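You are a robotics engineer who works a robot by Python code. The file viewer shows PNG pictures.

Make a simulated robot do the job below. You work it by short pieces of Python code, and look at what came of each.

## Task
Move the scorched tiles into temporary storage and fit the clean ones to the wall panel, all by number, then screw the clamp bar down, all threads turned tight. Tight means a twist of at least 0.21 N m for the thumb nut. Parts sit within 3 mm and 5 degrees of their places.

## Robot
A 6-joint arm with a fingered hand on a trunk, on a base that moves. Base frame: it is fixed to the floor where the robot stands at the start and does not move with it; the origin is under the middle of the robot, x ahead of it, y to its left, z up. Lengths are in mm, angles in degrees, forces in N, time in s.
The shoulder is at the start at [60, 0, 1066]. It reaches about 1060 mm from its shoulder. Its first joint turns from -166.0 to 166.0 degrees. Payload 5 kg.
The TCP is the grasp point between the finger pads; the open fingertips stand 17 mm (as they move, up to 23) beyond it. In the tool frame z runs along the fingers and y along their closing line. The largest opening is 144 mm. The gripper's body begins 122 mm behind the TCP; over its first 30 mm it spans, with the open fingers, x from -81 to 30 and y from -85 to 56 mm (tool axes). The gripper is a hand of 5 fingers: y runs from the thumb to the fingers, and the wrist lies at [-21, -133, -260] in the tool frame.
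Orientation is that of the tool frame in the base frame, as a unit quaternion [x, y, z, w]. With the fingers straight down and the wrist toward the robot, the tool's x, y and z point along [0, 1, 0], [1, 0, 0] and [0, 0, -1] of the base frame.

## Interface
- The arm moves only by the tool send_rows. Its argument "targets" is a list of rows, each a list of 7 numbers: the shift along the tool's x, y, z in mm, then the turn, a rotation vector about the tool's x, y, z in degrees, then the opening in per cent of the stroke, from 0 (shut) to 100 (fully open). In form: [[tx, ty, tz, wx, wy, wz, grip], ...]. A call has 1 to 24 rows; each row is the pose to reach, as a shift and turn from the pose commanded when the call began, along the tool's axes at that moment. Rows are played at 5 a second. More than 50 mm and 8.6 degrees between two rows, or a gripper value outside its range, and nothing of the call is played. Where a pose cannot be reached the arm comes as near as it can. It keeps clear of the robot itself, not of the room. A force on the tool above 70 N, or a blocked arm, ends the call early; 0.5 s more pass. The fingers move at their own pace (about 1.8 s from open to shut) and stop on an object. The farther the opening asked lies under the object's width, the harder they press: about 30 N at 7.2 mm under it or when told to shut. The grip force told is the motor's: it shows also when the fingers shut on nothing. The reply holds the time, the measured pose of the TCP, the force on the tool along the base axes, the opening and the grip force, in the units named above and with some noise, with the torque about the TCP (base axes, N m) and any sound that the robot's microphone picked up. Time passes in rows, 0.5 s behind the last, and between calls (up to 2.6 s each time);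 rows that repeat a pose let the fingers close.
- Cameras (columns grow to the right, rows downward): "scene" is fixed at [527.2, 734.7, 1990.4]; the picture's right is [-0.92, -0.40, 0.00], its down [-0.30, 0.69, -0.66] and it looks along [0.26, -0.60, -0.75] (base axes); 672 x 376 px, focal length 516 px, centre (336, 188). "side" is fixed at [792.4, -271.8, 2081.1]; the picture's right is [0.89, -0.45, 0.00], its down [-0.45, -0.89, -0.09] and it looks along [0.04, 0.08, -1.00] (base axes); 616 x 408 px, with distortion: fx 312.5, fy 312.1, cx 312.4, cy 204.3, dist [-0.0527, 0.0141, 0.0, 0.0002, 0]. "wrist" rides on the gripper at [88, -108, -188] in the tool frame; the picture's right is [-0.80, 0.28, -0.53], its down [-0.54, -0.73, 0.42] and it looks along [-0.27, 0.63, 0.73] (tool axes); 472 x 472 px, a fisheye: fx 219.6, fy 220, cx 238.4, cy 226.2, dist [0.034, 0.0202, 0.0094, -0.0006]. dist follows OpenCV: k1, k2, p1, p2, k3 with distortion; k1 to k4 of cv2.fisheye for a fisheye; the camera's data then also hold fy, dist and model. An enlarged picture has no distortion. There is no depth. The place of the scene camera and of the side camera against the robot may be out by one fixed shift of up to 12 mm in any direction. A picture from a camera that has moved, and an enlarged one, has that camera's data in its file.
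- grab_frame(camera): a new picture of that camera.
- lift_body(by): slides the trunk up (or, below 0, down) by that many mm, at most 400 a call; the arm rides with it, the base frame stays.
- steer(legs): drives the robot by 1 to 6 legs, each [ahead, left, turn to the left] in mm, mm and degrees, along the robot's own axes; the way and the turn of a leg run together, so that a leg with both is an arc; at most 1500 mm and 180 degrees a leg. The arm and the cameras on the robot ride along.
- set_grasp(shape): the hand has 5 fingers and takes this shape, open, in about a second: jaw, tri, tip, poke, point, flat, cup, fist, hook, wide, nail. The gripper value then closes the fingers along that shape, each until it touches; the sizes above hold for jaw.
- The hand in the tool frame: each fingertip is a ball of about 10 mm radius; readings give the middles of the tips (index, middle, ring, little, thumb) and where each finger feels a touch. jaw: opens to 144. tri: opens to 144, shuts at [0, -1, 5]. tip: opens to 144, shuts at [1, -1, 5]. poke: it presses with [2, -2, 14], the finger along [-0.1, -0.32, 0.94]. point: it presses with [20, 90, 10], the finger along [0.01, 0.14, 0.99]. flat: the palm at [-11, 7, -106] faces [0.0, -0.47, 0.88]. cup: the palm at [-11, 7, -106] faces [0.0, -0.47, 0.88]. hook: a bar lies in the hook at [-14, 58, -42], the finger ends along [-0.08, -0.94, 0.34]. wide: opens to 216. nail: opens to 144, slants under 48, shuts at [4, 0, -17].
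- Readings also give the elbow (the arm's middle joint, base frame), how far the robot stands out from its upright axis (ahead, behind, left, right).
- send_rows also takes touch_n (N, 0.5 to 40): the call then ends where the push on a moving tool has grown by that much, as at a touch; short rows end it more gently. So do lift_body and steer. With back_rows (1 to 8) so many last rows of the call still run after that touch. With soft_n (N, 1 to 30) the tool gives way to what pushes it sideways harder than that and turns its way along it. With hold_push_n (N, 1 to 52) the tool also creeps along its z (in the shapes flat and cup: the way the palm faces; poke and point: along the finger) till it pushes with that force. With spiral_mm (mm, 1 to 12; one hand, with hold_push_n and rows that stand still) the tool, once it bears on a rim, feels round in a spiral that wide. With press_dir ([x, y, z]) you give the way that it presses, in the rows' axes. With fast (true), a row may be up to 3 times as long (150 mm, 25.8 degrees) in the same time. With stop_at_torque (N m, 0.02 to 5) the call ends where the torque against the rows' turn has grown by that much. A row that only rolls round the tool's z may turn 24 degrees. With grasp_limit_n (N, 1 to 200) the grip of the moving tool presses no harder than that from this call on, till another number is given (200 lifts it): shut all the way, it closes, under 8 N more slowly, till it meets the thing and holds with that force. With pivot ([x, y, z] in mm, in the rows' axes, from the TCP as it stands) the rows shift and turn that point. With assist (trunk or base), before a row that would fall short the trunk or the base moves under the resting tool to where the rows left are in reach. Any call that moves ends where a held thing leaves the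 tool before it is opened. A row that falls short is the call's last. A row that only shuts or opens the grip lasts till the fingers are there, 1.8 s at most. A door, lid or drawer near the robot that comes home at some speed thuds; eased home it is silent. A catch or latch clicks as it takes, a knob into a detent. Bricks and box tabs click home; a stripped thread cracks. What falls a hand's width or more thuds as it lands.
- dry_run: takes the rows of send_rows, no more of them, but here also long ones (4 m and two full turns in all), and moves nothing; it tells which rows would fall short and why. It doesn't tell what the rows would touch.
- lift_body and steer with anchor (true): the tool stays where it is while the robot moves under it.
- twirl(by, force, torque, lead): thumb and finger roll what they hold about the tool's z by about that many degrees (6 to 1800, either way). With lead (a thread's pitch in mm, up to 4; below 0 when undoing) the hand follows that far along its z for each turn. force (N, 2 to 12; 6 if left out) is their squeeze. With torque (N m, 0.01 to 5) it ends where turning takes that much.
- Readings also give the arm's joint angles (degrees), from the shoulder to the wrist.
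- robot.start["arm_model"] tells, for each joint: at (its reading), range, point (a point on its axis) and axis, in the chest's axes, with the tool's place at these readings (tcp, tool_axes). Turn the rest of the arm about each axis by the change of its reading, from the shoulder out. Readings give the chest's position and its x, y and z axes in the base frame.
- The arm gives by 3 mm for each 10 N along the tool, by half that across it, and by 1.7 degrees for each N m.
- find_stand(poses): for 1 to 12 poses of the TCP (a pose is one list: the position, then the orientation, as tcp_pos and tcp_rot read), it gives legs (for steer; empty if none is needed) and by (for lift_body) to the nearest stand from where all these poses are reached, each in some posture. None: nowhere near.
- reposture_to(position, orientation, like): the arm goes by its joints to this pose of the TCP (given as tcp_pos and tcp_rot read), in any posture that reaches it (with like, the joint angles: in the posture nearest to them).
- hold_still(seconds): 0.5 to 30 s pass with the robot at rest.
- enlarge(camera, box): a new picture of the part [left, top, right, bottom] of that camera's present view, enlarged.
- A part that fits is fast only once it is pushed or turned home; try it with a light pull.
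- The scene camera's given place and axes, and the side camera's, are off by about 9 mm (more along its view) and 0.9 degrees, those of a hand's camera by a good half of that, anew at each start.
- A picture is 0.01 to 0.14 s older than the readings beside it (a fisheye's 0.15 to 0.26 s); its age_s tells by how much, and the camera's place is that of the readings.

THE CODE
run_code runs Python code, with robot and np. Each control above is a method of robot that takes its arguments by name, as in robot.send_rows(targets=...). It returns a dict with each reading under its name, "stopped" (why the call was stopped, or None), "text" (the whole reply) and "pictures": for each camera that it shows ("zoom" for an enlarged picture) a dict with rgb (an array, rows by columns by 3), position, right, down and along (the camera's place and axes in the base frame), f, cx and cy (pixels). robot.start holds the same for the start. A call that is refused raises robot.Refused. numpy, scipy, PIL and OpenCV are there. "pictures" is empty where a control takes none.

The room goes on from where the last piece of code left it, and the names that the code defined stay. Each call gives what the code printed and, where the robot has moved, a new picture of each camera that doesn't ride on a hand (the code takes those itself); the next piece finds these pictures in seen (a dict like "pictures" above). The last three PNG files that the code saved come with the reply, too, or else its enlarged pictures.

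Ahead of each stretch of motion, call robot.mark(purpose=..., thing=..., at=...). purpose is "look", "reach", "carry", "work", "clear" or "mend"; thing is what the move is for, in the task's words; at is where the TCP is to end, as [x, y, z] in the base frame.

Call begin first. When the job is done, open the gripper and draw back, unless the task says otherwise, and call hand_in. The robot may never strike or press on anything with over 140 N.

Request:
begin()

```text
The code runs in /workdir/runs/start0.
clock: 0.0
tcp_pos: [535.2, -55.7, 1113.0]
tcp_rot: [0.707, 0.707, 0.0, 0.001]
contact_force: [-0.2, 0.2, 0.5]
torque: [-0.03, 0.02, -0.02]
grip_width: 143.9
grip_force: 0.1
shape: jaw
fingertips: [[8.7, 80.6, 4.5], [-16.0, 81.8, 5.6], [-39.0, 82.5, 0.1], [-60.9, 80.2, -25.9], [0.1, -82.9, 2.7]]
joint angles: [12.8, -15.9, 0.0, 117.2, -1.8, 50.0, -31.8]
elbow: [2.4, 15.1, 1419.6]
trunk travel left (down, up): [-475.0, 115.0]
robot x, y, heading: [1.7, 4.4, -0.1]
stands out: [643.0, 319.0, 319.0, 319.0]
chest position: [0.9, 0.5, 1066.5]
chest axes: [[1.0, 0.0, -0.0004], [0.0, 1.0, -0.0003], [0.0004, 0.0003, 1.0]]
at 0 s; pictures: scene, side
```

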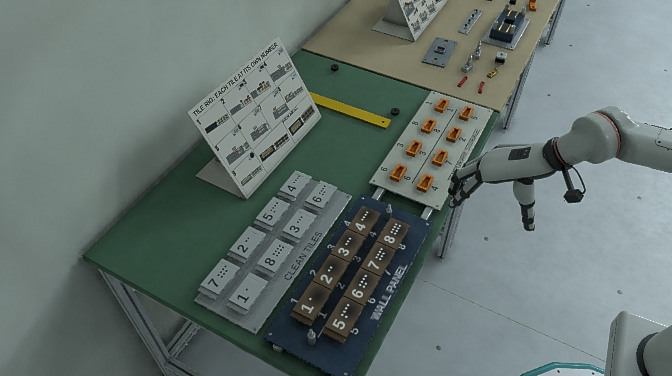

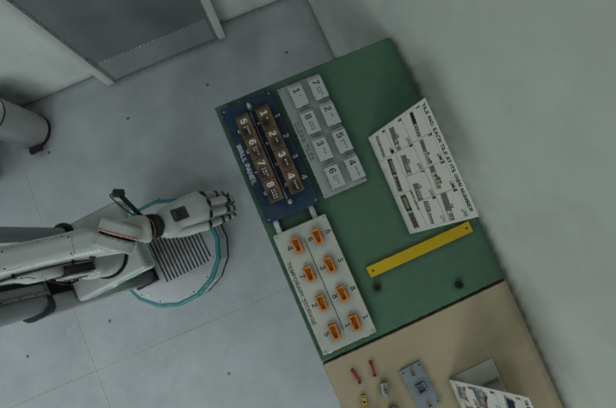

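```python
import numpy as np, json
from PIL import Image
print(robot.start.keys())
for k,v in robot.start.items():
    if k!='pictures': print(k, v)
for c,p in robot.start['pictures'].items():
    print(c,{k:(v if k!='rgb' else v.shape) for k,v in p.items()})
r=robot.enlarge(camera='scene',box=[180,30,330,200])
print(r['text'])
z=r['pictures']['zoom']; print({k:(v if k!='rgb' else v.shape) for k,v in z.items()})
Image.fromarray(z['rgb']).save('placard.png')
r=robot.enlarge(camera='side',box=[360,90,490,240])
Image.fromarray(r['pictures']['zoom']['rgb']).save('placard2.png')
```

```text
dict_keys(['stopped', 'text', 'clock', 'tcp_pos', 'tcp_rot', 'contact_force', 'torque', 'grip_width', 'grip_force', 'shape', 'fingertips', 'joint angles', 'elbow', 'trunk travel left (down, up)', 'robot x, y, heading', 'stands out', 'chest position', 'chest axes', 'pictures', 'arm_model'])
stopped None
text clock: 0.0
tcp_pos: [535.2, -55.7, 1113.0]
tcp_rot: [0.707, 0.707, 0.0, 0.001]
contact_force: [-0.2, 0.2, 0.5]
torque: [-0.03, 0.02, -0.02]
grip_width: 143.9
grip_force: 0.1
shape: jaw
fingertips: [[8.7, 80.6, 4.5], [-16.0, 81.8, 5.6], [-39.0, 82.5, 0.1], [-60.9, 80.2, -25.9], [0.1, -82.9, 2.7]]
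joint angles: [12.8, -15.9, 0.0, 117.2, -1.8, 50.0, -31.8]
elbow: [2.4, 15.1, 1419.6]
trunk travel left (down, up): [-475.0, 115.0]
robot x, y, heading: [1.7, 4.4, -0.1]
stands out: [643.0, 319.0, 319.0, 319.0]
chest position: [0.9, 0.5, 1066.5]
chest axes: [[1.0, 0.0, -0.0004], [0.0, 1.0, -0.0003], [0.0004, 0.0003, 1.0]]
clock 0.0
tcp_pos [535.2, -55.7, 1113.0]
tcp_rot [0.707, 0.707, 0.0, 0.001]
contact_force [-0.2, 0.2, 0.5]
torque [-0.03, 0.02, -0.02]
grip_width 143.9
grip_force 0.1
shape jaw
fingertips [[8.7, 80.6, 4.5], [-16.0, 81.8, 5.6], [-39.0, 82.5, 0.1], [-60.9, 80.2, -25.9], [0.1, -82.9, 2.7]]
joint angles [12.8, -15.9, 0.0, 117.2, -1.8, 50.0, -31.8]
elbow [2.4, 15.1, 1419.6]
trunk travel left (down, up) [-475.0, 115.0]
robot x, y, heading [1.7, 4.4, -0.1]
stands out [643.0, 319.0, 319.0, 319.0]
chest position [0.9, 0.5, 1066.5]
chest axes [[1.0, 0.0, -0.0004], [0.0, 1.0, -0.0003], [0.0004, 0.0003, 1.0]]
arm_model {'at': [12.83, -15.93, 0.0, 117.23, -1.83, 50.02, -31.76], 'range': [[-164.0, 164.0], [-84.0, 118.0], [0.0, 0.0], [2.0, 147.0], [-164.0, 164.0], [-164.0, 164.0], [-172.0, 172.0]], 'point': [[59.6, -0.2, -171.4], [59.6, -0.3, 0.3], [31.1, 6.2, 102.3], [1.5, 12.8, 351.1], [134.5, -17.5, 363.8], [401.3, -78.2, 309.3], [443.4, -78.2, 253.4]], 'axis': [[0.0004, 0.0003, -1.0], [0.222, 0.975, 0.0004], [0.0, 0.0, 0.0], [0.222, 0.975, 0.0004], [0.9562, -0.2177, -0.1956], [0.6652, 0.7362, -0.1247], [0.6022, 0.0001, -0.7983]], 'slides': [False, False, False, False, False, False, False], 'tcp': [534.7, -56.9, 49.1], 'tool_axes': [[0.0001, 1.0, 0.0002], [1.0, -0.0001, 0.0005], [0.0005, 0.0002, -1.0]]}
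scene {'position': array([ 527.2,  734.7, 1990.4]), 'right': array([-0.9154, -0.4026,  0.    ]), 'down': array([-0.3036,  0.6902, -0.6569]), 'along': array([ 0.2645, -0.6013, -0.754 ]), 'f': 516.5, 'cx': 336.0, 'cy': 188.0, 'age_s': 0.042, 'rgb': (376, 672, 3)}
wrist {'position': array([ 427.5,   31.6, 1303.1]), 'right': array([ 0.2829, -0.796 ,  0.5351]), 'down': array([-0.726 , -0.5424, -0.4229]), 'along': array([ 0.6268, -0.2689, -0.7313]), 'f': 219.6, 'cx': 238.4, 'cy': 226.2, 'fy': 220.0, 'dist': array([ 0.034 ,  0.0202,  0.0094, -0.0006]), 'model': 'fisheye', 'age_s': 0.211, 'rgb': (472, 472, 3)}
side {'position': array([ 792.4, -271.8, 2081.1]), 'right': array([ 0.8907, -0.4547,  0.    ]), 'down': array([-0.4528, -0.887 , -0.0908]), 'along': array([ 0.0413,  0.0809, -0.9959]), 'f': 312.5, 'cx': 312.4, 'cy': 204.3, 'fy': 312.1, 'dist': array([-0.0527,  0.0141,  0.    ,  0.0002,  0.    ]), 'model': 'radial', 'age_s': 0.023, 'rgb': (408, 616, 3)}
2.21 times; it has an f, cx and cy of its own
{'position': array([ 527.2,  734.7, 1990.4]), 'right': array([-0.9154, -0.4026,  0.    ]), 'down': array([-0.3036,  0.6902, -0.6569]), 'along': array([ 0.2645, -0.6013, -0.754 ]), 'f': 1142.4, 'cx': 515.2, 'cy': 349.5, 'age_s': 0.042, 'rgb': (376, 672, 3)}
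at 0 s; pictures: placard.png, placard2.png
```

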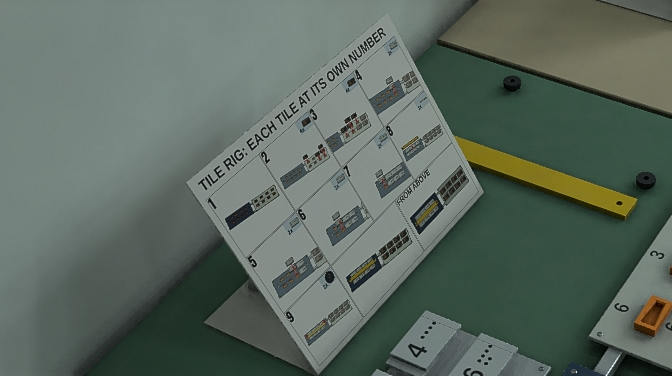

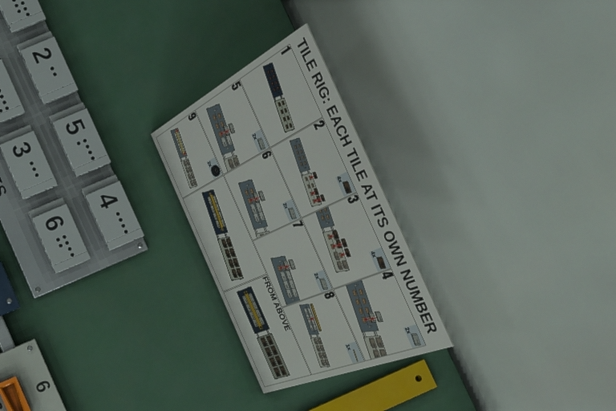

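```python
import cv2
def zoom(cam,box):
    r=robot.enlarge(camera=cam,box=[int(b) for b in box]); return r['pictures']['zoom']
def save(name,img,scale=1):
    if scale!=1: img=cv2.resize(img,None,fx=scale,fy=scale,interpolation=cv2.INTER_CUBIC)
    Image.fromarray(img).save(name)
def ray(p,u,v):
    f=p['f']; fy=p.get('fy',f)
    x=(u-p['cx'])/f; y=(v-p['cy'])/fy
    if 'dist' in p and p.get('dist') is not None:
        pt=np.array([[[u,v]]],float); K=np.array([[f,0,p['cx']],[0,fy,p['cy']],[0,0,1]])
        if p.get('model')=='fisheye': x,y=cv2.fisheye.undistortPoints(pt,K,np.array(p['dist'],float))[0,0]
        else: x,y=cv2.undistortPoints(pt,K,np.array(p['dist'],float))[0,0]
    d=np.array(p['right'])*x+np.array(p['down'])*y+np.array(p['along'])
    return np.array(p['position'],float),d/np.linalg.norm(d)
def proj(p,P):
    P=np.atleast_2d(np.array(P,float))-np.array(p['position'])
    c=np.stack([P@np.array(p['right']),P@np.array(p['down']),P@np.array(p['along'])],-1)
    f=p['f']; fy=p.get('fy',f)
    if 'dist' in p and p.get('dist') is not None:
        if p.get('model')=='fisheye':
            r=np.hypot(c[:,0],c[:,1]); th=np.arctan2(r,c[:,2]); k=p['dist']
            td=th*(1+k[0]*th**2+k[1]*th**4+k[2]*th**6+k[3]*th**8)
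            x=c[:,0]/np.maximum(r,1e-9)*td; y=c[:,1]/np.maximum(r,1e-9)*td
        else:
            x=c[:,0]/c[:,2]; y=c[:,1]/c[:,2]; k=p['dist']; r2=x*x+y*y
            s=1+k[0]*r2+k[1]*r2*r2+k[4]*r2**3
            x,y=x*s+2*k[2]*x*y+k[3]*(r2+2*x*x), y*s+k[2]*(r2+2*y*y)+2*k[3]*x*y
    else:
        x=c[:,0]/c[:,2]; y=c[:,1]/c[:,2]
    return np.stack([x*f+p['cx'],y*fy+p['cy']],-1)
def onz(p,u,v,z):
    o,d=ray(p,u,v); return o+d*(z-o[2])/d[2]
def tri(obs):
    A=np.zeros((3,3)); b=np.zeros(3); rs=[]
    for p,u,v in obs:
        o,d=ray(p,u,v); M=np.eye(3)-np.outer(d,d); A+=M; b+=M@o; rs.append((o,M))
    P=np.linalg.solve(A,b); return P,[float(np.linalg.norm(M@(P-o))) for o,M in rs]
def mosaic(cam,box,k=6):
    # virtual pinhole image of the box, k times enlarged
    p0=robot.start['pictures'][cam]; H,W=p0['rgb'].shape[:2]
    w=W/k; h=H/k
    l,t,r,b=box
    f=p0['f']*k
    out=np.zeros((int((b-t)*k),int((r-l)*k),3),np.uint8)
    big=dict(position=p0['position'],right=p0['right'],down=p0['down'],along=p0['along'],f=f,cx=(p0['cx']-l)*k,cy=(p0['cy']-t)*k)
    nx=int(np.ceil((r-l)/(w*0.85))); ny=int(np.ceil((b-t)/(h*0.85)))
    for j in range(ny):
        for i in range(nx):
            cx=l+(i+.5)*(r-l)/nx; cy=t+(j+.5)*(b-t)/ny
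            x0=min(max(cx-w/2,0),W-w); y0=min(max(cy-h/2,0),H-h)
            z=zoom(cam,[np.ceil(x0),np.ceil(y0),x0+w,y0+h])
            s=f/z['f']
            M=np.array([[s,0,big['cx']-s*z['cx']],[0,s,big['cy']-s*z['cy']]])
            wi=cv2.warpAffine(z['rgb'],M,(out.shape[1],out.shape[0]),flags=cv2.INTER_CUBIC)
            m=cv2.warpAffine(np.ones(z['rgb'].shape[:2],np.uint8)*255,M,(out.shape[1],out.shape[0]))
            m=cv2.erode(m,np.ones((5,5),np.uint8))==255
            out[m]=wi[m]
    big['rgb']=out
    return big
S0=mosaic('scene',[180,30,340,205])
save('a.png',S0['rgb'])
D0=mosaic('side',[360,90,490,240])
save('b.png',np.ascontiguousarray(np.rot90(D0['rgb'])))
```

```text
at 0 s; pictures: a.png, b.png
```

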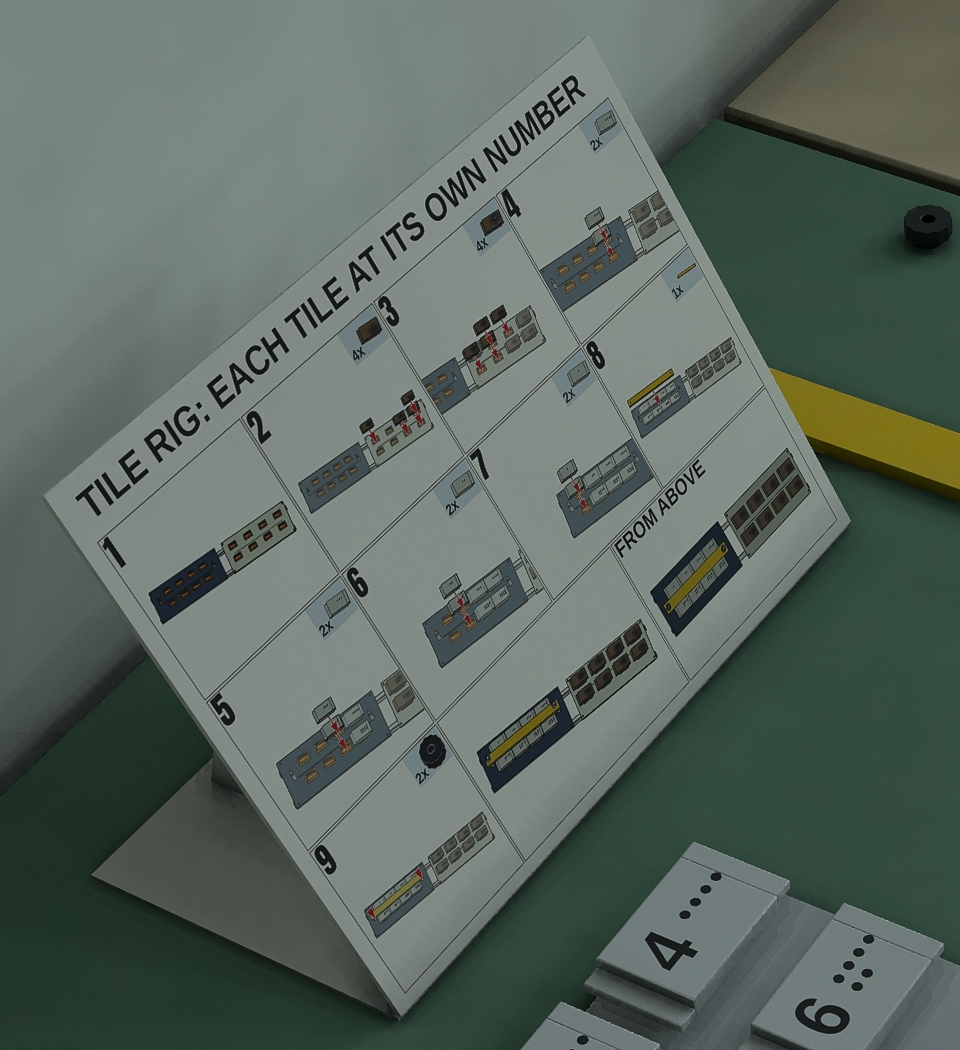

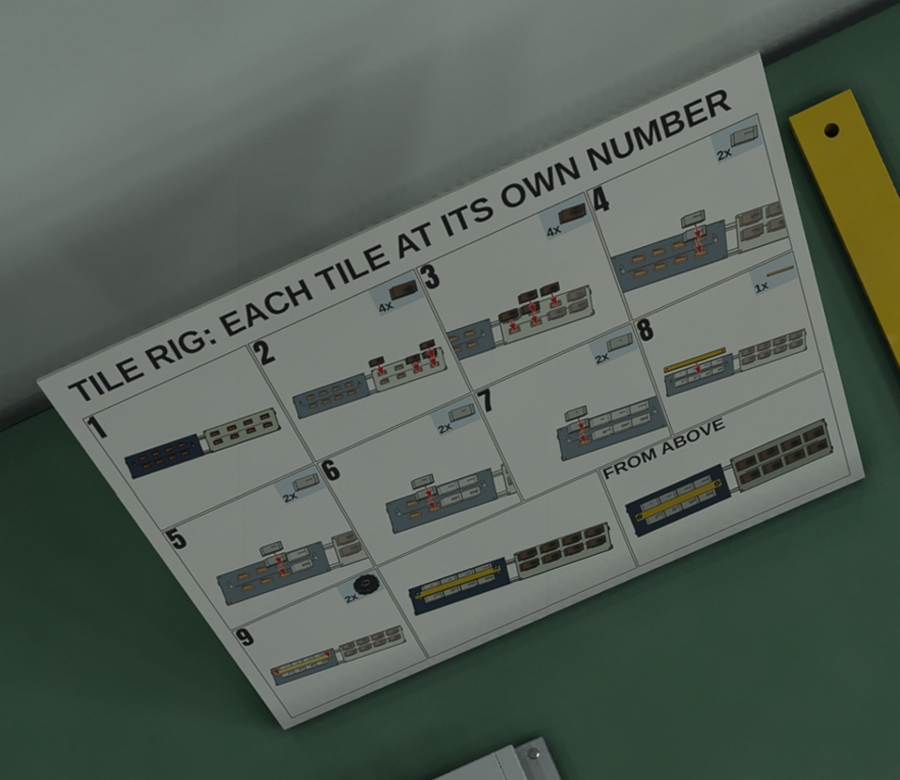

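```python
S1=mosaic('scene',[185,160,445,376])
save('a.png',S1['rgb'])
D1=mosaic('side',[205,60,385,240])
save('b.png',D1['rgb'])
S2=mosaic('scene',[300,50,510,230])
save('c.png',S2['rgb'])
D2=mosaic('side',[260,200,490,370])
```

```text
at 0 s; pictures: a.png, b.png, c.png
```

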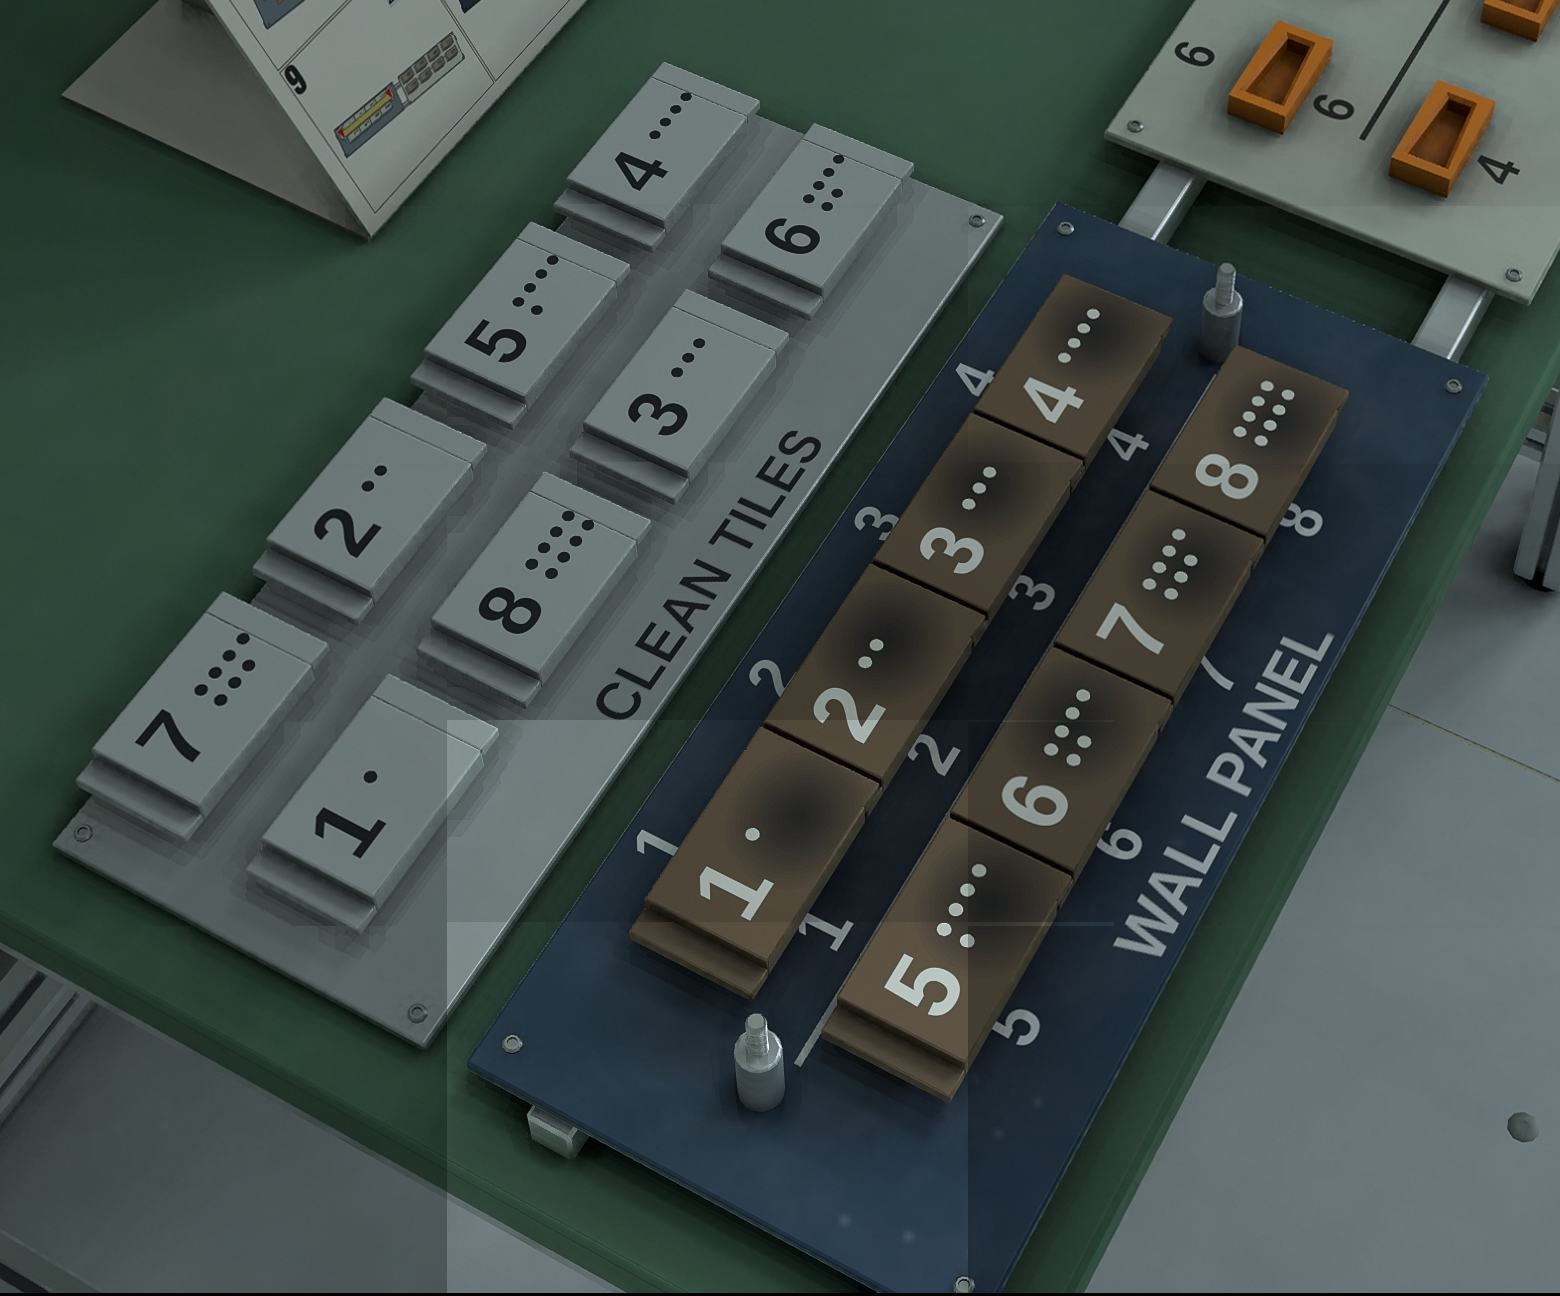

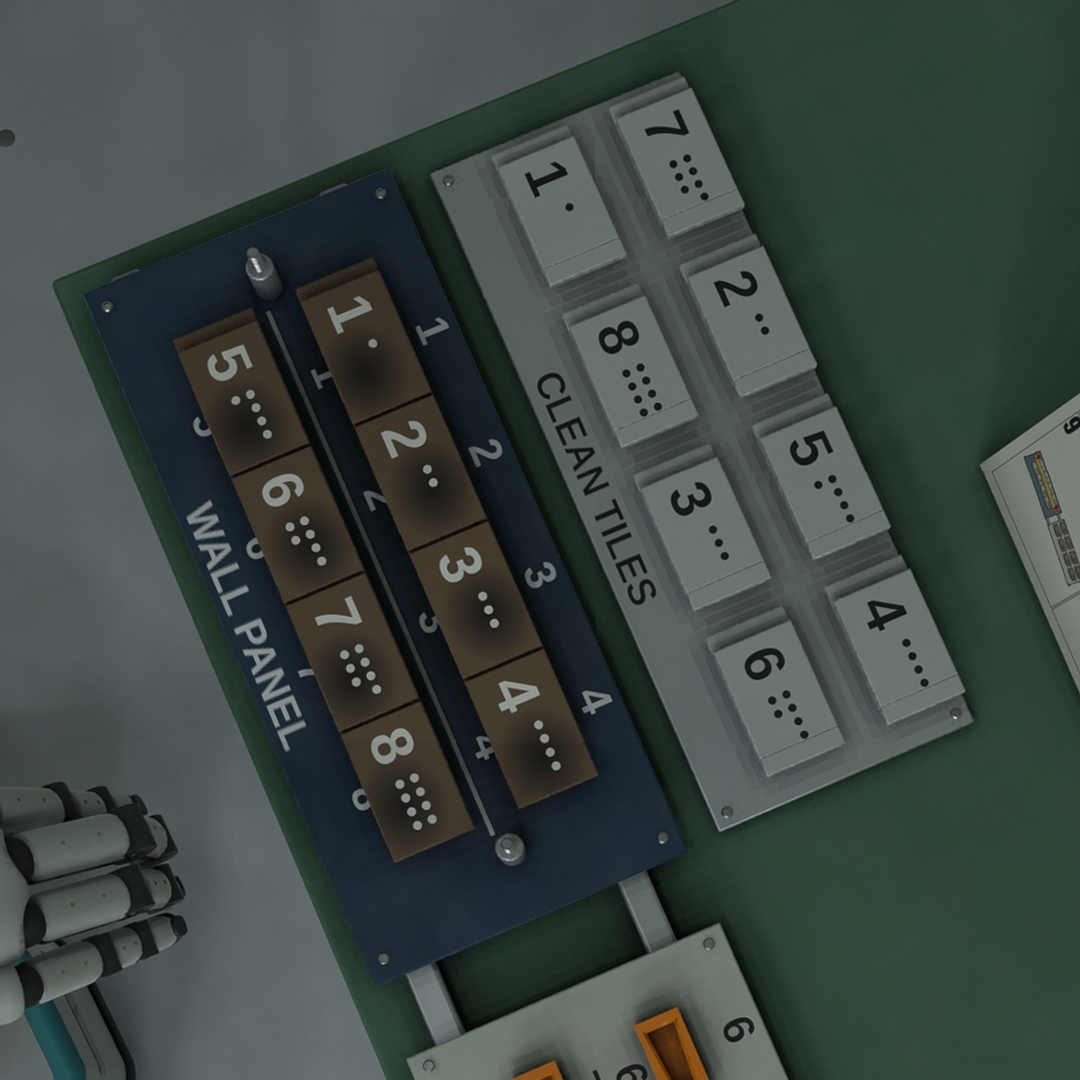

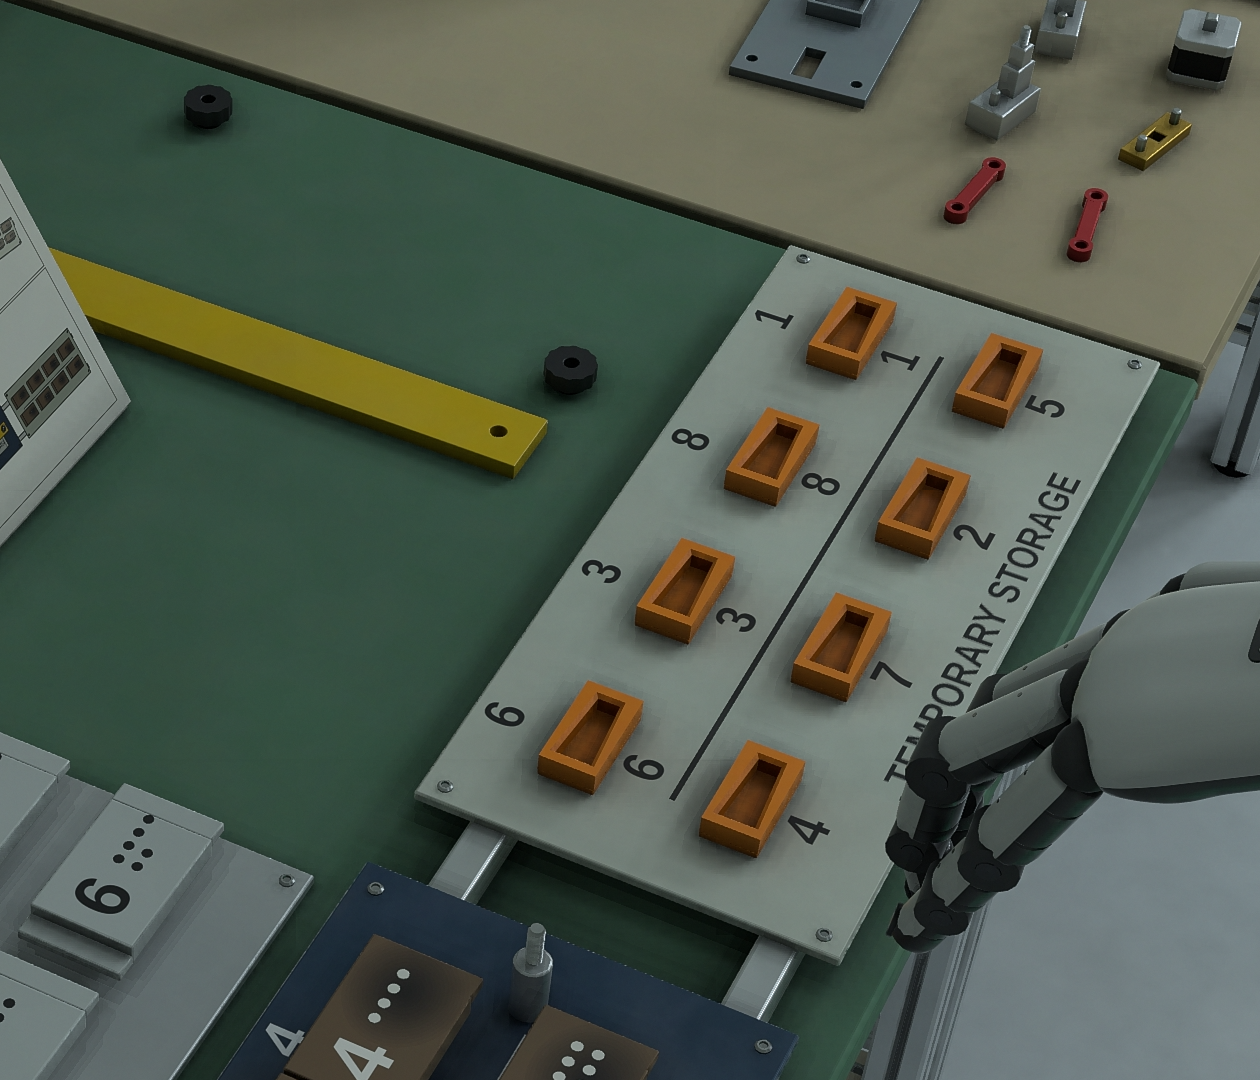

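```python
save('a.png',D2['rgb'])
r=robot.grab_frame(camera='wrist'); print(r['text'])
W0=r['pictures']['wrist']
save('b.png',W0['rgb'],2)
```

```text
taken
at 0 s; pictures: a.png, b.png
```

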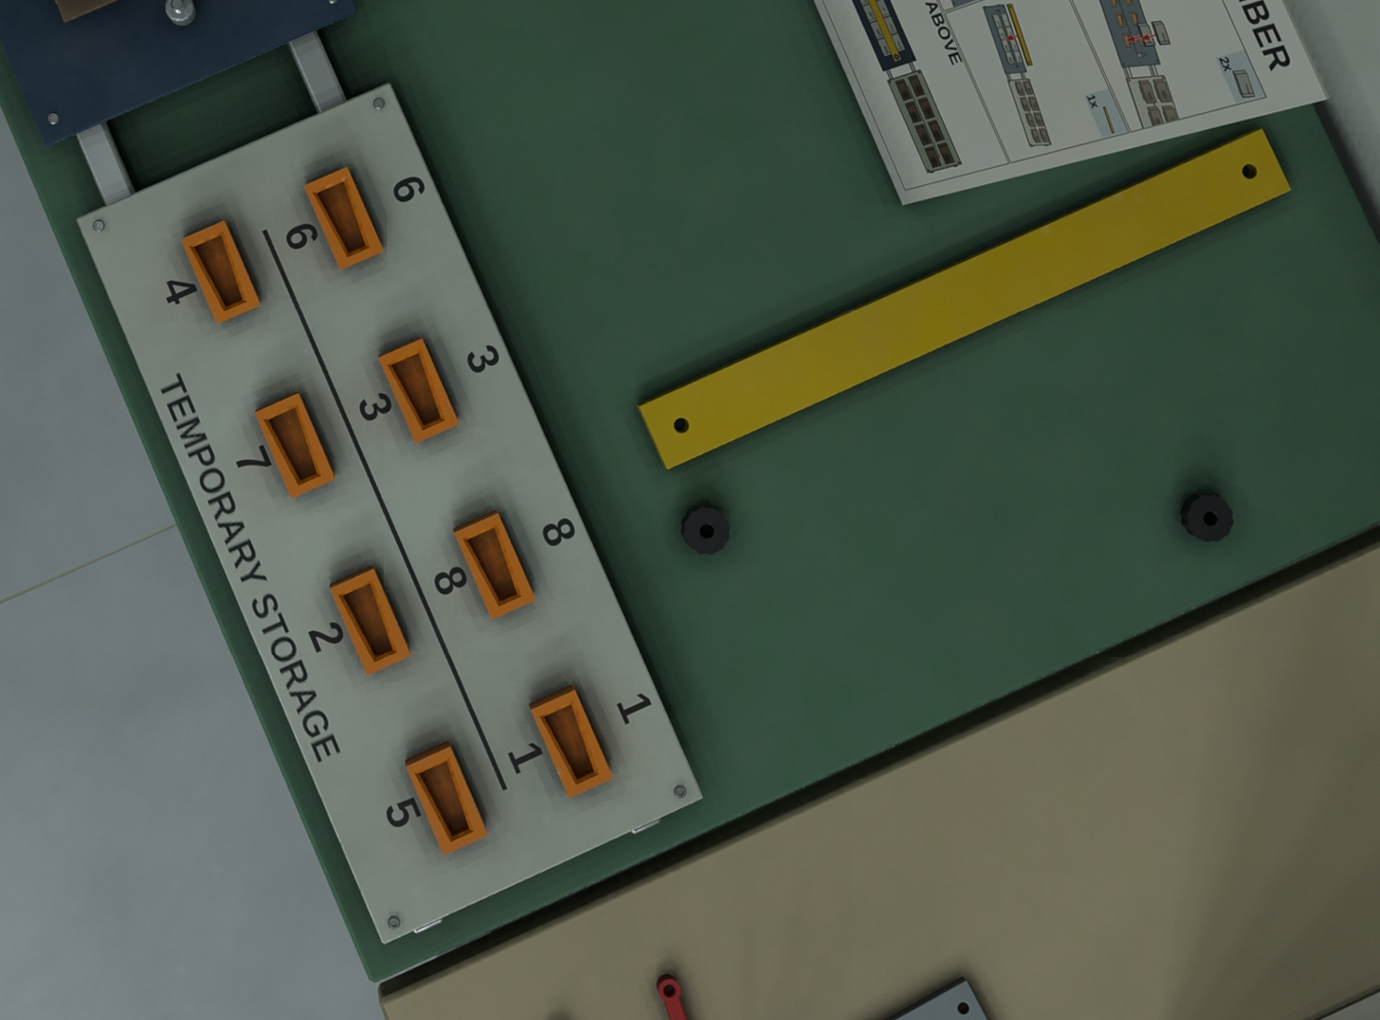

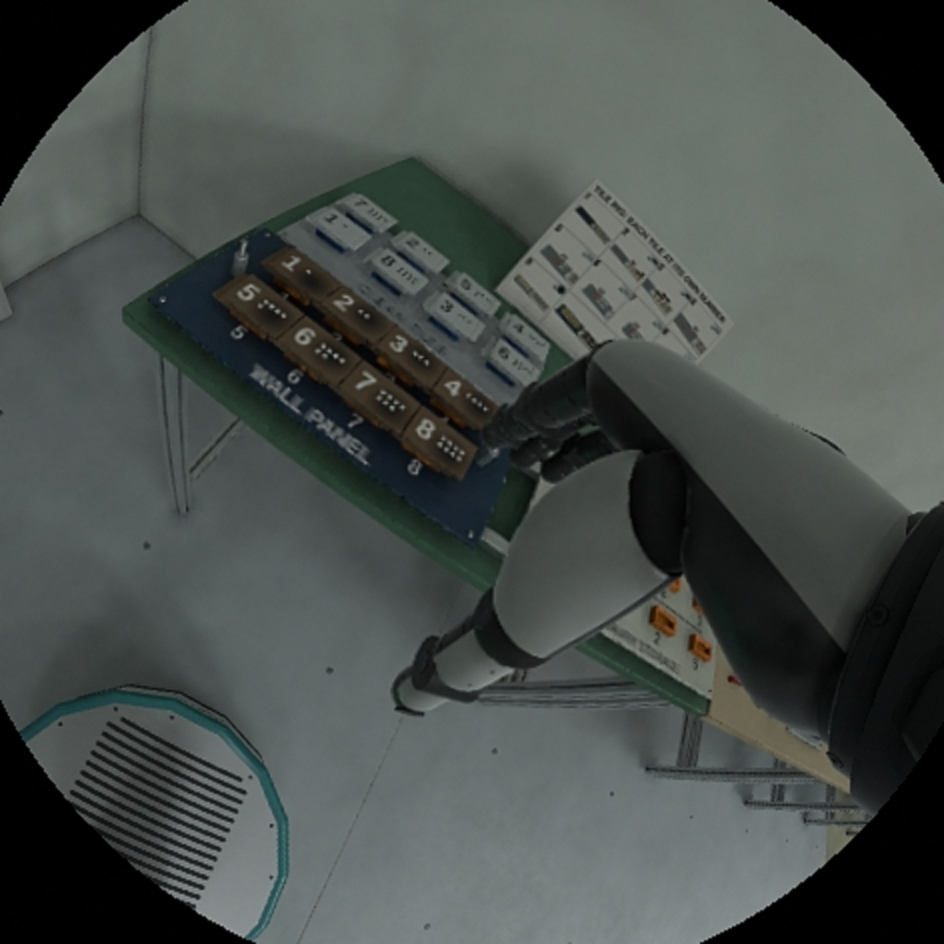

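```python
Wz=[]
for i,b in enumerate([[95,110,185,200],[175,165,265,255],[150,90,240,180]]):
    r=robot.enlarge(camera='wrist',box=b); print(r['text'])
    z=r['pictures']['zoom']; Wz.append(z); print({k:(v if k!='rgb' else v.shape) for k,v in z.items()})
    save('abc'[i]+'.png',z['rgb'],2)
```

```text
3.76 times; it has an f, cx and cy of its own
{'position': array([ 427.5,   31.6, 1303.1]), 'right': array([ 0.2829, -0.796 ,  0.5351]), 'down': array([-0.726 , -0.5424, -0.4229]), 'along': array([ 0.6268, -0.2689, -0.7313]), 'f': 824.6, 'cx': 676.7, 'cy': 559.8, 'age_s': 0.211, 'rgb': (472, 472, 3)}
5.02 times; it has an f, cx and cy of its own
{'position': array([ 427.5,   31.6, 1303.1]), 'right': array([ 0.2829, -0.796 ,  0.5351]), 'down': array([-0.726 , -0.5424, -0.4229]), 'along': array([ 0.6268, -0.2689, -0.7313]), 'f': 1103.4, 'cx': 334.4, 'cy': 322.4, 'age_s': 0.211, 'rgb': (472, 472, 3)}
4.10 times; it has an f, cx and cy of its own
{'position': array([ 427.5,   31.6, 1303.1]), 'right': array([ 0.2829, -0.796 ,  0.5351]), 'down': array([-0.726 , -0.5424, -0.4229]), 'along': array([ 0.6268, -0.2689, -0.7313]), 'f': 901.0, 'cx': 447.9, 'cy': 663.5, 'age_s': 0.211, 'rgb': (472, 472, 3)}
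at 0 s; pictures: a.png, b.png, c.png
```

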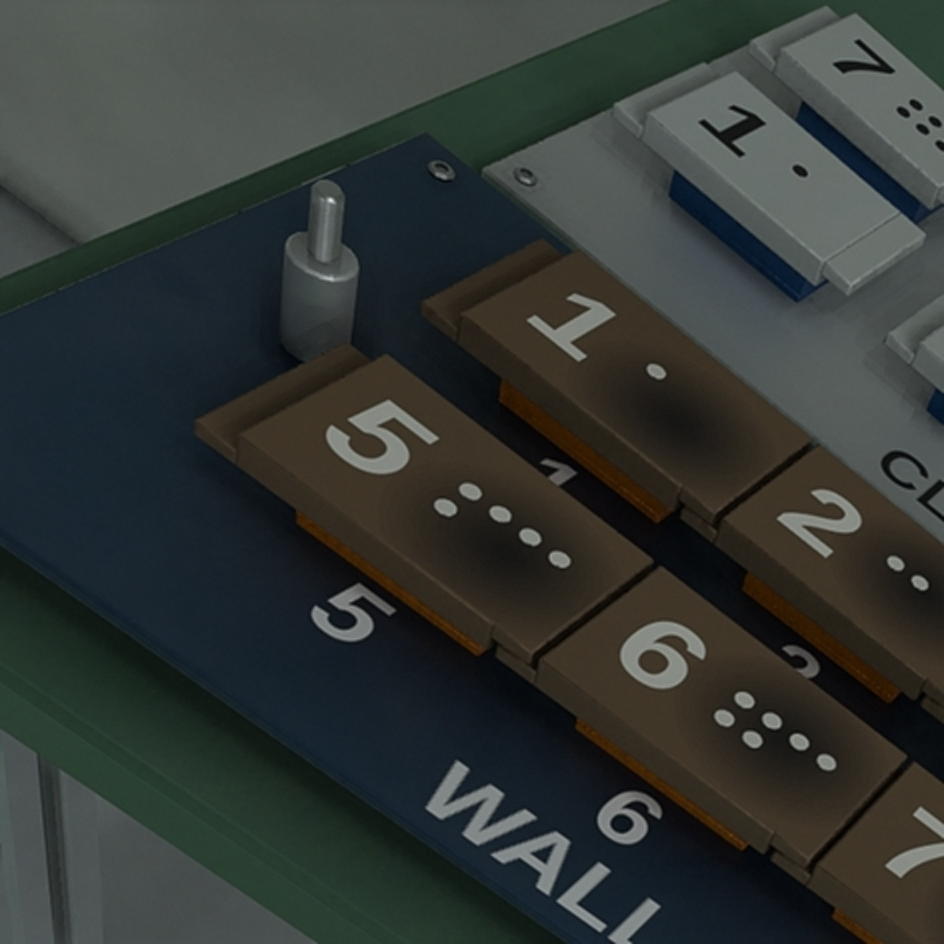

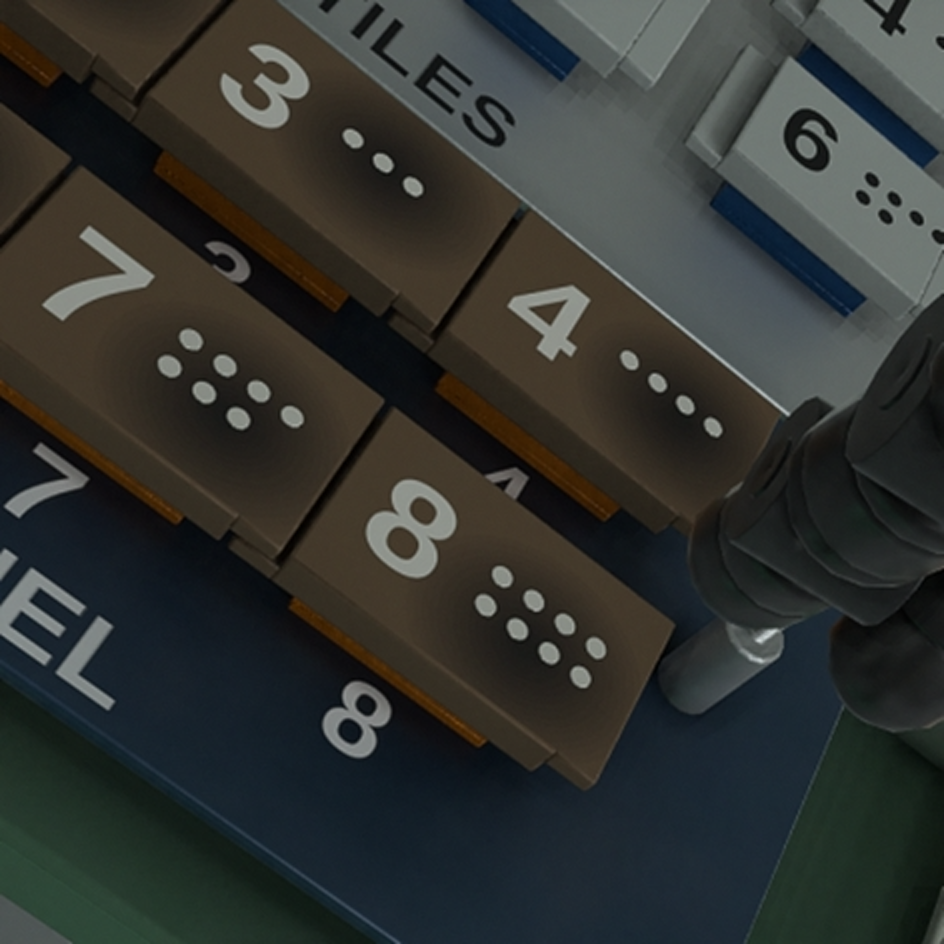

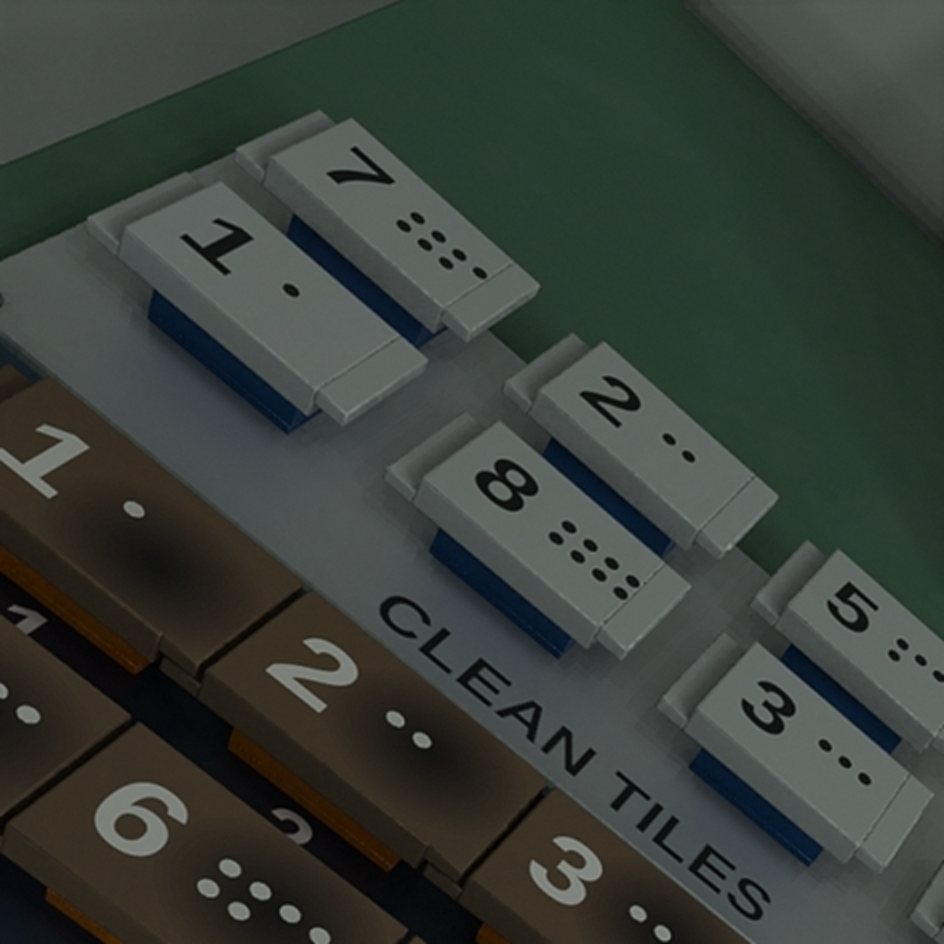

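```python
pts={
'pan_FL':[(S1,512,1043),(D1,380,193),(Wz[0],441/2,170/2)],
'pan_NL':[(S1,963,1284),(D1,107,307)],
'pan_FR':[(S1,1065,229),(D1,662,838)],
'pan_NR':[(S1,1454,386),(D1,383,959)],
'cl_NL':[(S1,417,1013),(D1,448,181),(Wz[0],525/2,176/2)],
'cl_NR':[(S1,976,220),(D1,726,812)],
'st_FL':[(S2,445,786),(D2,378,103)],
'st_NL':[(S2,824,935),(D2,98,225)],
'st_FR':[(S2,803,258),(D2,680,791)],
'st_NR':[(S2,1134,364),(D2,394,921)],
'd1':[(S1,752,834),(D1,372,343),(Wz[0],656/2,371/2)],
'c1':[(S1,370,776),(D1,569,207),(Wz[0],800/2,171/2)],
'd8':[(S1,1287,394),(D1,419,826),(Wz[1],581/2,677/2)],
'd4':[(S1,1093,313),(D1,555,766),(Wz[1],713/2,427/2)],
'nutA':[(S2,571,362),(D2,706,531)],
'nutB':[(S2,208,99),(D2,1210,519)],
'barH':[(S2,498,431),(D2,681,425)],
'studL':[(S1,756,1019),(D1,253,253),(Wz[0],327/2,188/2)],
'studR':[(S1,1227,268),(D1,508,845)],
}
for k,o in pts.items():
    P,e=tri(o[:2]); s=f'{k} {P.round(1)} {np.round(e,1)}'
    if len(o)>2:
        P,e=tri(o); s+=f'  3:{P.round(1)} {np.round(e,1)}'
    print(s)
```

```text
pan_FL [885.8 310.6 866.2] [5.4 5.4]  3:[890.1 302.4 878.9] [16.4  3.6 18. ]
pan_NL [688.9 325.4 862.1] [4.2 4.2]
pan_FR [ 851.2 -163.8  855.2] [11. 11.]
pan_NR [ 652.8 -150.8  850.9] [10.2 10.2]
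cl_NL [932.7 306.8 845.8] [5.3 5.3]  3:[936.2 298.8 859.3] [16.3  3.3 17.7]
cl_NR [ 898.1 -166.2  837.3] [11.1 11.1]
st_FL [ 845.5 -239.2  854.7] [12.1 12.1]
st_NL [ 647.2 -226.3  849.4] [11.1 11.1]
st_FR [ 811.1 -719.6  841.9] [18. 18.]
st_NR [ 611.5 -710.5  834.4] [16.7 16.7]
d1 [832.6 207.1 897.1] [6.6 6.6]  3:[836.5 200.4 912.4] [17.3  3.  17. ]
c1 [990.9 237.4 880.4] [6.7 6.7]  3:[992.5 230.4 893.6] [15.8  4.3 15.6]
d8 [715.3 -88.7 887.5] [9.9 9.9]  3:[719.9 -86.6 913.4] [20.8  7.5 15.1]
d4 [810.3 -94.4 891.1] [10. 10.]  3:[812.  -92.7 915.2] [19.4  7.9 13.2]
nutA [ 904.6 -583.7  837.9] [16.5 16.5]
nutB [1193.6 -722.1  846.3] [19.3 19.3]
barH [ 923.1 -517.1  833.7] [15.9 15.9]
studL [791.1 286.3 919.6] [5.6 5.6]  3:[796.4 278.8 932.2] [16.5  2.8 17.5]
studR [ 760.4 -128.5  909.4] [10.5 10.5]
at 0 s; pictures: none, as the robot has not moved
```

```python
from scipy.optimize import least_squares
from scipy.spatial.transform import Rotation as Rot
def axes(p): return np.stack([p['right'],p['down'],p['along']],1).astype(float)
def corr(p,c):
    # c: rotvec(deg, camera axes), shift (camera axes)
    R=axes(p); U,_,Vt=np.linalg.svd(R); R=U@Vt
    R2=R@Rot.from_rotvec(np.radians(c[:3])).as_matrix()
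    q=dict(p); q['position']=np.array(p['position'])+R@c[3:6]; q['right'],q['down'],q['along']=R2.T
    return q
def camname(p):
    if abs(p['position'][2]-1990.4)<1e-3: return 'scene'
    if abs(p['position'][2]-2081.1)<1e-3: return 'side'
    return 'wrist'
def refine(p,u,v,r,pol):
    g=cv2.cvtColor(p['rgb'],cv2.COLOR_RGB2GRAY).astype(np.float32)*pol
    for it in range(2):
        x0=int(round(u))-r; y0=int(round(v))-r
        if x0<0 or y0<0 or x0+2*r+1>g.shape[1] or y0+2*r+1>g.shape[0]: return None
        w=g[y0:y0+2*r+1,x0:x0+2*r+1]; ws=cv2.GaussianBlur(w,(0,0),0.8)
        c=ws[r-2:r+3,r-2:r+3].max(); bg=np.median(ws); th=(c+bg)/2
        n,lab=cv2.connectedComponents((ws>th).astype(np.uint8))
        sub=lab[r-2:r+3,r-2:r+3]; ids=sub[sub>0]
        if len(ids)==0: return None
        m=lab==np.bincount(ids).argmax()
        md=cv2.dilate(m.astype(np.uint8),np.ones((3,3),np.uint8))>0
        wt=np.clip((w-bg)/(c-bg),0,1)*md
        yy,xx=np.mgrid[:2*r+1,:2*r+1]
        u=x0+(wt*xx).sum()/wt.sum(); v=y0+(wt*yy).sum()/wt.sum()
    return u,v
def blobs(p,pol,amin,amax,th=25,bgs=31):
    g=cv2.cvtColor(p['rgb'],cv2.COLOR_RGB2GRAY)
    bg=cv2.medianBlur(g,bgs).astype(np.float32)
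    d=(cv2.GaussianBlur(g.astype(np.float32),(0,0),0.7)-bg)*pol
    n,lab,st,ce=cv2.connectedComponentsWithStats((d>th).astype(np.uint8))
    out=[]
    for i in range(1,n):
        a=st[i,4]
        if amin<=a<=amax and a>0.55*st[i,2]*st[i,3] and max(st[i,2],st[i,3])<2.2*min(st[i,2],st[i,3]):
            rr=refine(p,ce[i,0],ce[i,1],int(max(st[i,2],st[i,3])*0.8)+2,pol)
            if rr: out.append(rr)
    return np.array(out)
C={'scene':np.zeros(6),'side':np.zeros(6),'wrist':np.zeros(6)}
def cc(p): return corr(p,C[camname(p)])
def BA(pts,groups,sig=None,verbose=True):
    names=list(pts); gn=list(groups)
    P0=np.array([tri([(cc(p),u,v) for p,u,v in pts[k]])[0] for k in names])
    x0=np.concatenate([C['scene'],C['side'],C['wrist'],np.zeros(3),P0.ravel()])
    pics={}
    for i,k in enumerate(names):
        for p,u,v in pts[k]: pics.setdefault(id(p),[p,[],[]]); pics[id(p)][1].append(i); pics[id(p)][2].append((u,v))
    gi=[[names.index(k) for k in groups[g] if k in pts] for g in gn]
    def res(x):
        cs={'scene':x[0:6],'side':x[6:12],'wrist':x[12:18]}; sh=x[18:21]; P=x[21:].reshape(-1,3); out=[]
        for p,idx,uv in pics.values():
            out.append(((proj(corr(p,cs[camname(p)]),P[idx])-np.array(uv))/0.6).ravel())
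        for g in gi: out.append((P[g,2]-P[g,2].mean())/0.15)
        for n,p in (('scene',S1),('side',D1)):
            out.append(cs[n][:3]/0.6); out.append((cs[n][3:]-axes(p).T@sh)/np.array([5,5,8]))
        out.append(sh/7); out.append(cs['wrist'][:3]/0.35); out.append(cs['wrist'][3:]/3)
        return np.concatenate(out)
    s=least_squares(res,x0,loss='soft_l1',f_scale=2)
    x=s.x; C['scene'],C['side'],C['wrist']=x[0:6].copy(),x[6:12].copy(),x[12:18].copy()
    P=dict(zip(names,x[21:].reshape(-1,3)))
    if verbose: print({k:v.round(2) for k,v in C.items()},'rms',np.sqrt(np.mean(s.fun**2)))
    return P,s
groups={'plate':['pan_FL','pan_NL','pan_FR','pan_NR','st_FL','st_NL','st_FR','st_NR'],'cl':['cl_NL','cl_NR'],'d':['d1','d8','d4'],'nut':['nutA','nutB'],'stud':['studL','studR']}
P,s=BA(pts,groups)
for k in P: print(k,P[k].round(1),[np.round(proj(cc(p),P[k])[0]-[u,v],1).tolist() for p,u,v in pts[k]])
```

```text
{'scene': array([  0.84,  -0.68,  -0.64, -15.49,  -1.16,   8.55]), 'side': array([-0.41,  0.71,  0.51,  4.81, -8.08, -5.18]), 'wrist': array([-0.14, -0.35, -0.21,  0.02,  1.41, -0.7 ])} rms 0.5658391925010332
pan_FL [912.8 301.  867.3] [[-0.1, -0.0], [0.2, 0.3], [-0.4, 0.1]]
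pan_NL [715.8 314.7 867.2] [[0.3, -0.0], [0.3, -0.4]]
pan_FR [ 878.9 -171.8  867.2] [[0.3, -0.4], [-0.0, -0.6]]
pan_NR [ 681.4 -158.2  867.2] [[-0.0, -0.2], [-0.2, -0.1]]
cl_NL [960.  297.5 846.9] [[0.2, -0.2], [-0.0, -0.8], [-0.0, 0.1]]
cl_NR [ 926.3 -175.   847. ] [[0.3, 0.4], [0.7, -0.1]]
st_FL [ 873.4 -247.   867.3] [[-0.1, 0.3], [0.2, 0.3]]
st_NL [ 676.2 -232.8  867.3] [[-0.1, 0.1], [0.0, 0.1]]
st_FR [ 839.9 -720.5  867.3] [[-0.1, 0.2], [-0.0, 0.2]]
st_NR [ 642.8 -706.   867.2] [[-0.1, -0.1], [-0.1, 0.0]]
d1 [859.4 197.6 901.1] [[-0.0, -0.2], [0.2, 0.7], [-0.7, -0.5]]
c1 [1018.5  228.7  880.8] [[-0.1, 0.1], [-0.1, 0.3], [0.1, -0.2]]
d8 [742.9 -96.3 901.1] [[-0.2, -0.4], [-0.8, -0.2], [0.2, -0.0]]
d4 [ 837.8 -102.7  901.2] [[0.0, 0.6], [0.7, 0.1], [-0.0, 0.3]]
nutA [ 933.3 -589.4  856.1] [[0.2, 0.4], [0.4, 0.0]]
nutB [1226.5 -734.9  856.1] [[0.0, -0.4], [-0.2, -0.2]]
barH [ 951.7 -523.7  850.3] [[-0.0, -0.0], [-0.0, 0.0]]
studL [817.2 277.  922.9] [[-0.4, 0.5], [-0.5, 0.5], [0.7, 0.1]]
studR [ 787.7 -135.7  922.8] [[-0.1, -0.6], [-0.7, -0.2]]
at 0 s; pictures: none, as the robot has not moved
```

```python
bl={}
for nm,p,amin,amax in (('S1',S1,40,260),('D1',D1,25,140),('W0',Wz[0],18,160),('W1',Wz[1],18,160),('W2',Wz[2],18,160)):
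    bl[nm]=(p,blobs(p,1,amin,amax),blobs(p,-1,amin,amax))
    print(nm,len(bl[nm][1]),len(bl[nm][2]))
groups['dc']=['c1']; 
n=0
for pol,z,g,idx in ((1,901.1,'d',1),(-1,880.8,'dc',2)):
    for u,v in bl['D1'][idx]:
        X=onz(cc(D1),u,v,z); o=[(D1,u,v)]
        for nm in ('S1','W0','W1','W2'):
            p=bl[nm][0]; b=bl[nm][idx]
            if len(b)==0: continue
            q=proj(cc(p),X)[0]; d=np.linalg.norm(b-q,axis=1)
            if d.min()<2.5: o.append((p,*b[d.argmin()]))
        if len(o)>=2:
            k=f'{g}_{n}'; n+=1; pts[k]=o; groups[g].append(k)
for k in ('d1','d8','d4','c1'): pts.pop(k)
print(n)
P,s=BA(pts,groups)
for g in groups: print(g,np.mean([P[k][2] for k in groups[g] if k in P]).round(1))
for k in P:
    if not k.startswith('d'): print(k,P[k].round(1))
```

```text
S1 55 68
D1 48 53
W0 15 9
W1 22 13
W2 11 25
72
{'scene': array([  0.82,  -0.77,  -0.73, -14.22,  -1.95,  10.01]), 'side': array([-0.3 ,  0.75,  0.38,  5.71, -5.13, -3.97]), 'wrist': array([-0.2 , -0.24, -0.27, -0.18,  1.12, -0.85])} rms 0.2738273825713037
plate 866.2
cl 845.9
d 900.4
nut 854.9
stud 922.0
dc 880.1
pan_FL [913.3 300.1 866.2]
pan_NL [716.2 313.3 866.2]
pan_FR [ 880.3 -172.9  866.1]
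pan_NR [ 682.7 -159.7  866.1]
cl_NL [960.5 296.7 845.9]
cl_NR [ 927.7 -176.   845.9]
st_FL [ 875.  -248.2  866.2]
st_NL [ 677.7 -234.4  866.2]
st_FR [ 842.4 -721.5  866.2]
st_NR [ 645.3 -707.3  866.2]
nutA [ 935.5 -590.4  855. ]
nutB [1229.  -735.2  854.9]
barH [ 953.8 -524.6  849.1]
studL [817.6 276.  922.1]
studR [ 789.  -136.9  921.9]
at 0 s; pictures: none, as the robot has not moved
```

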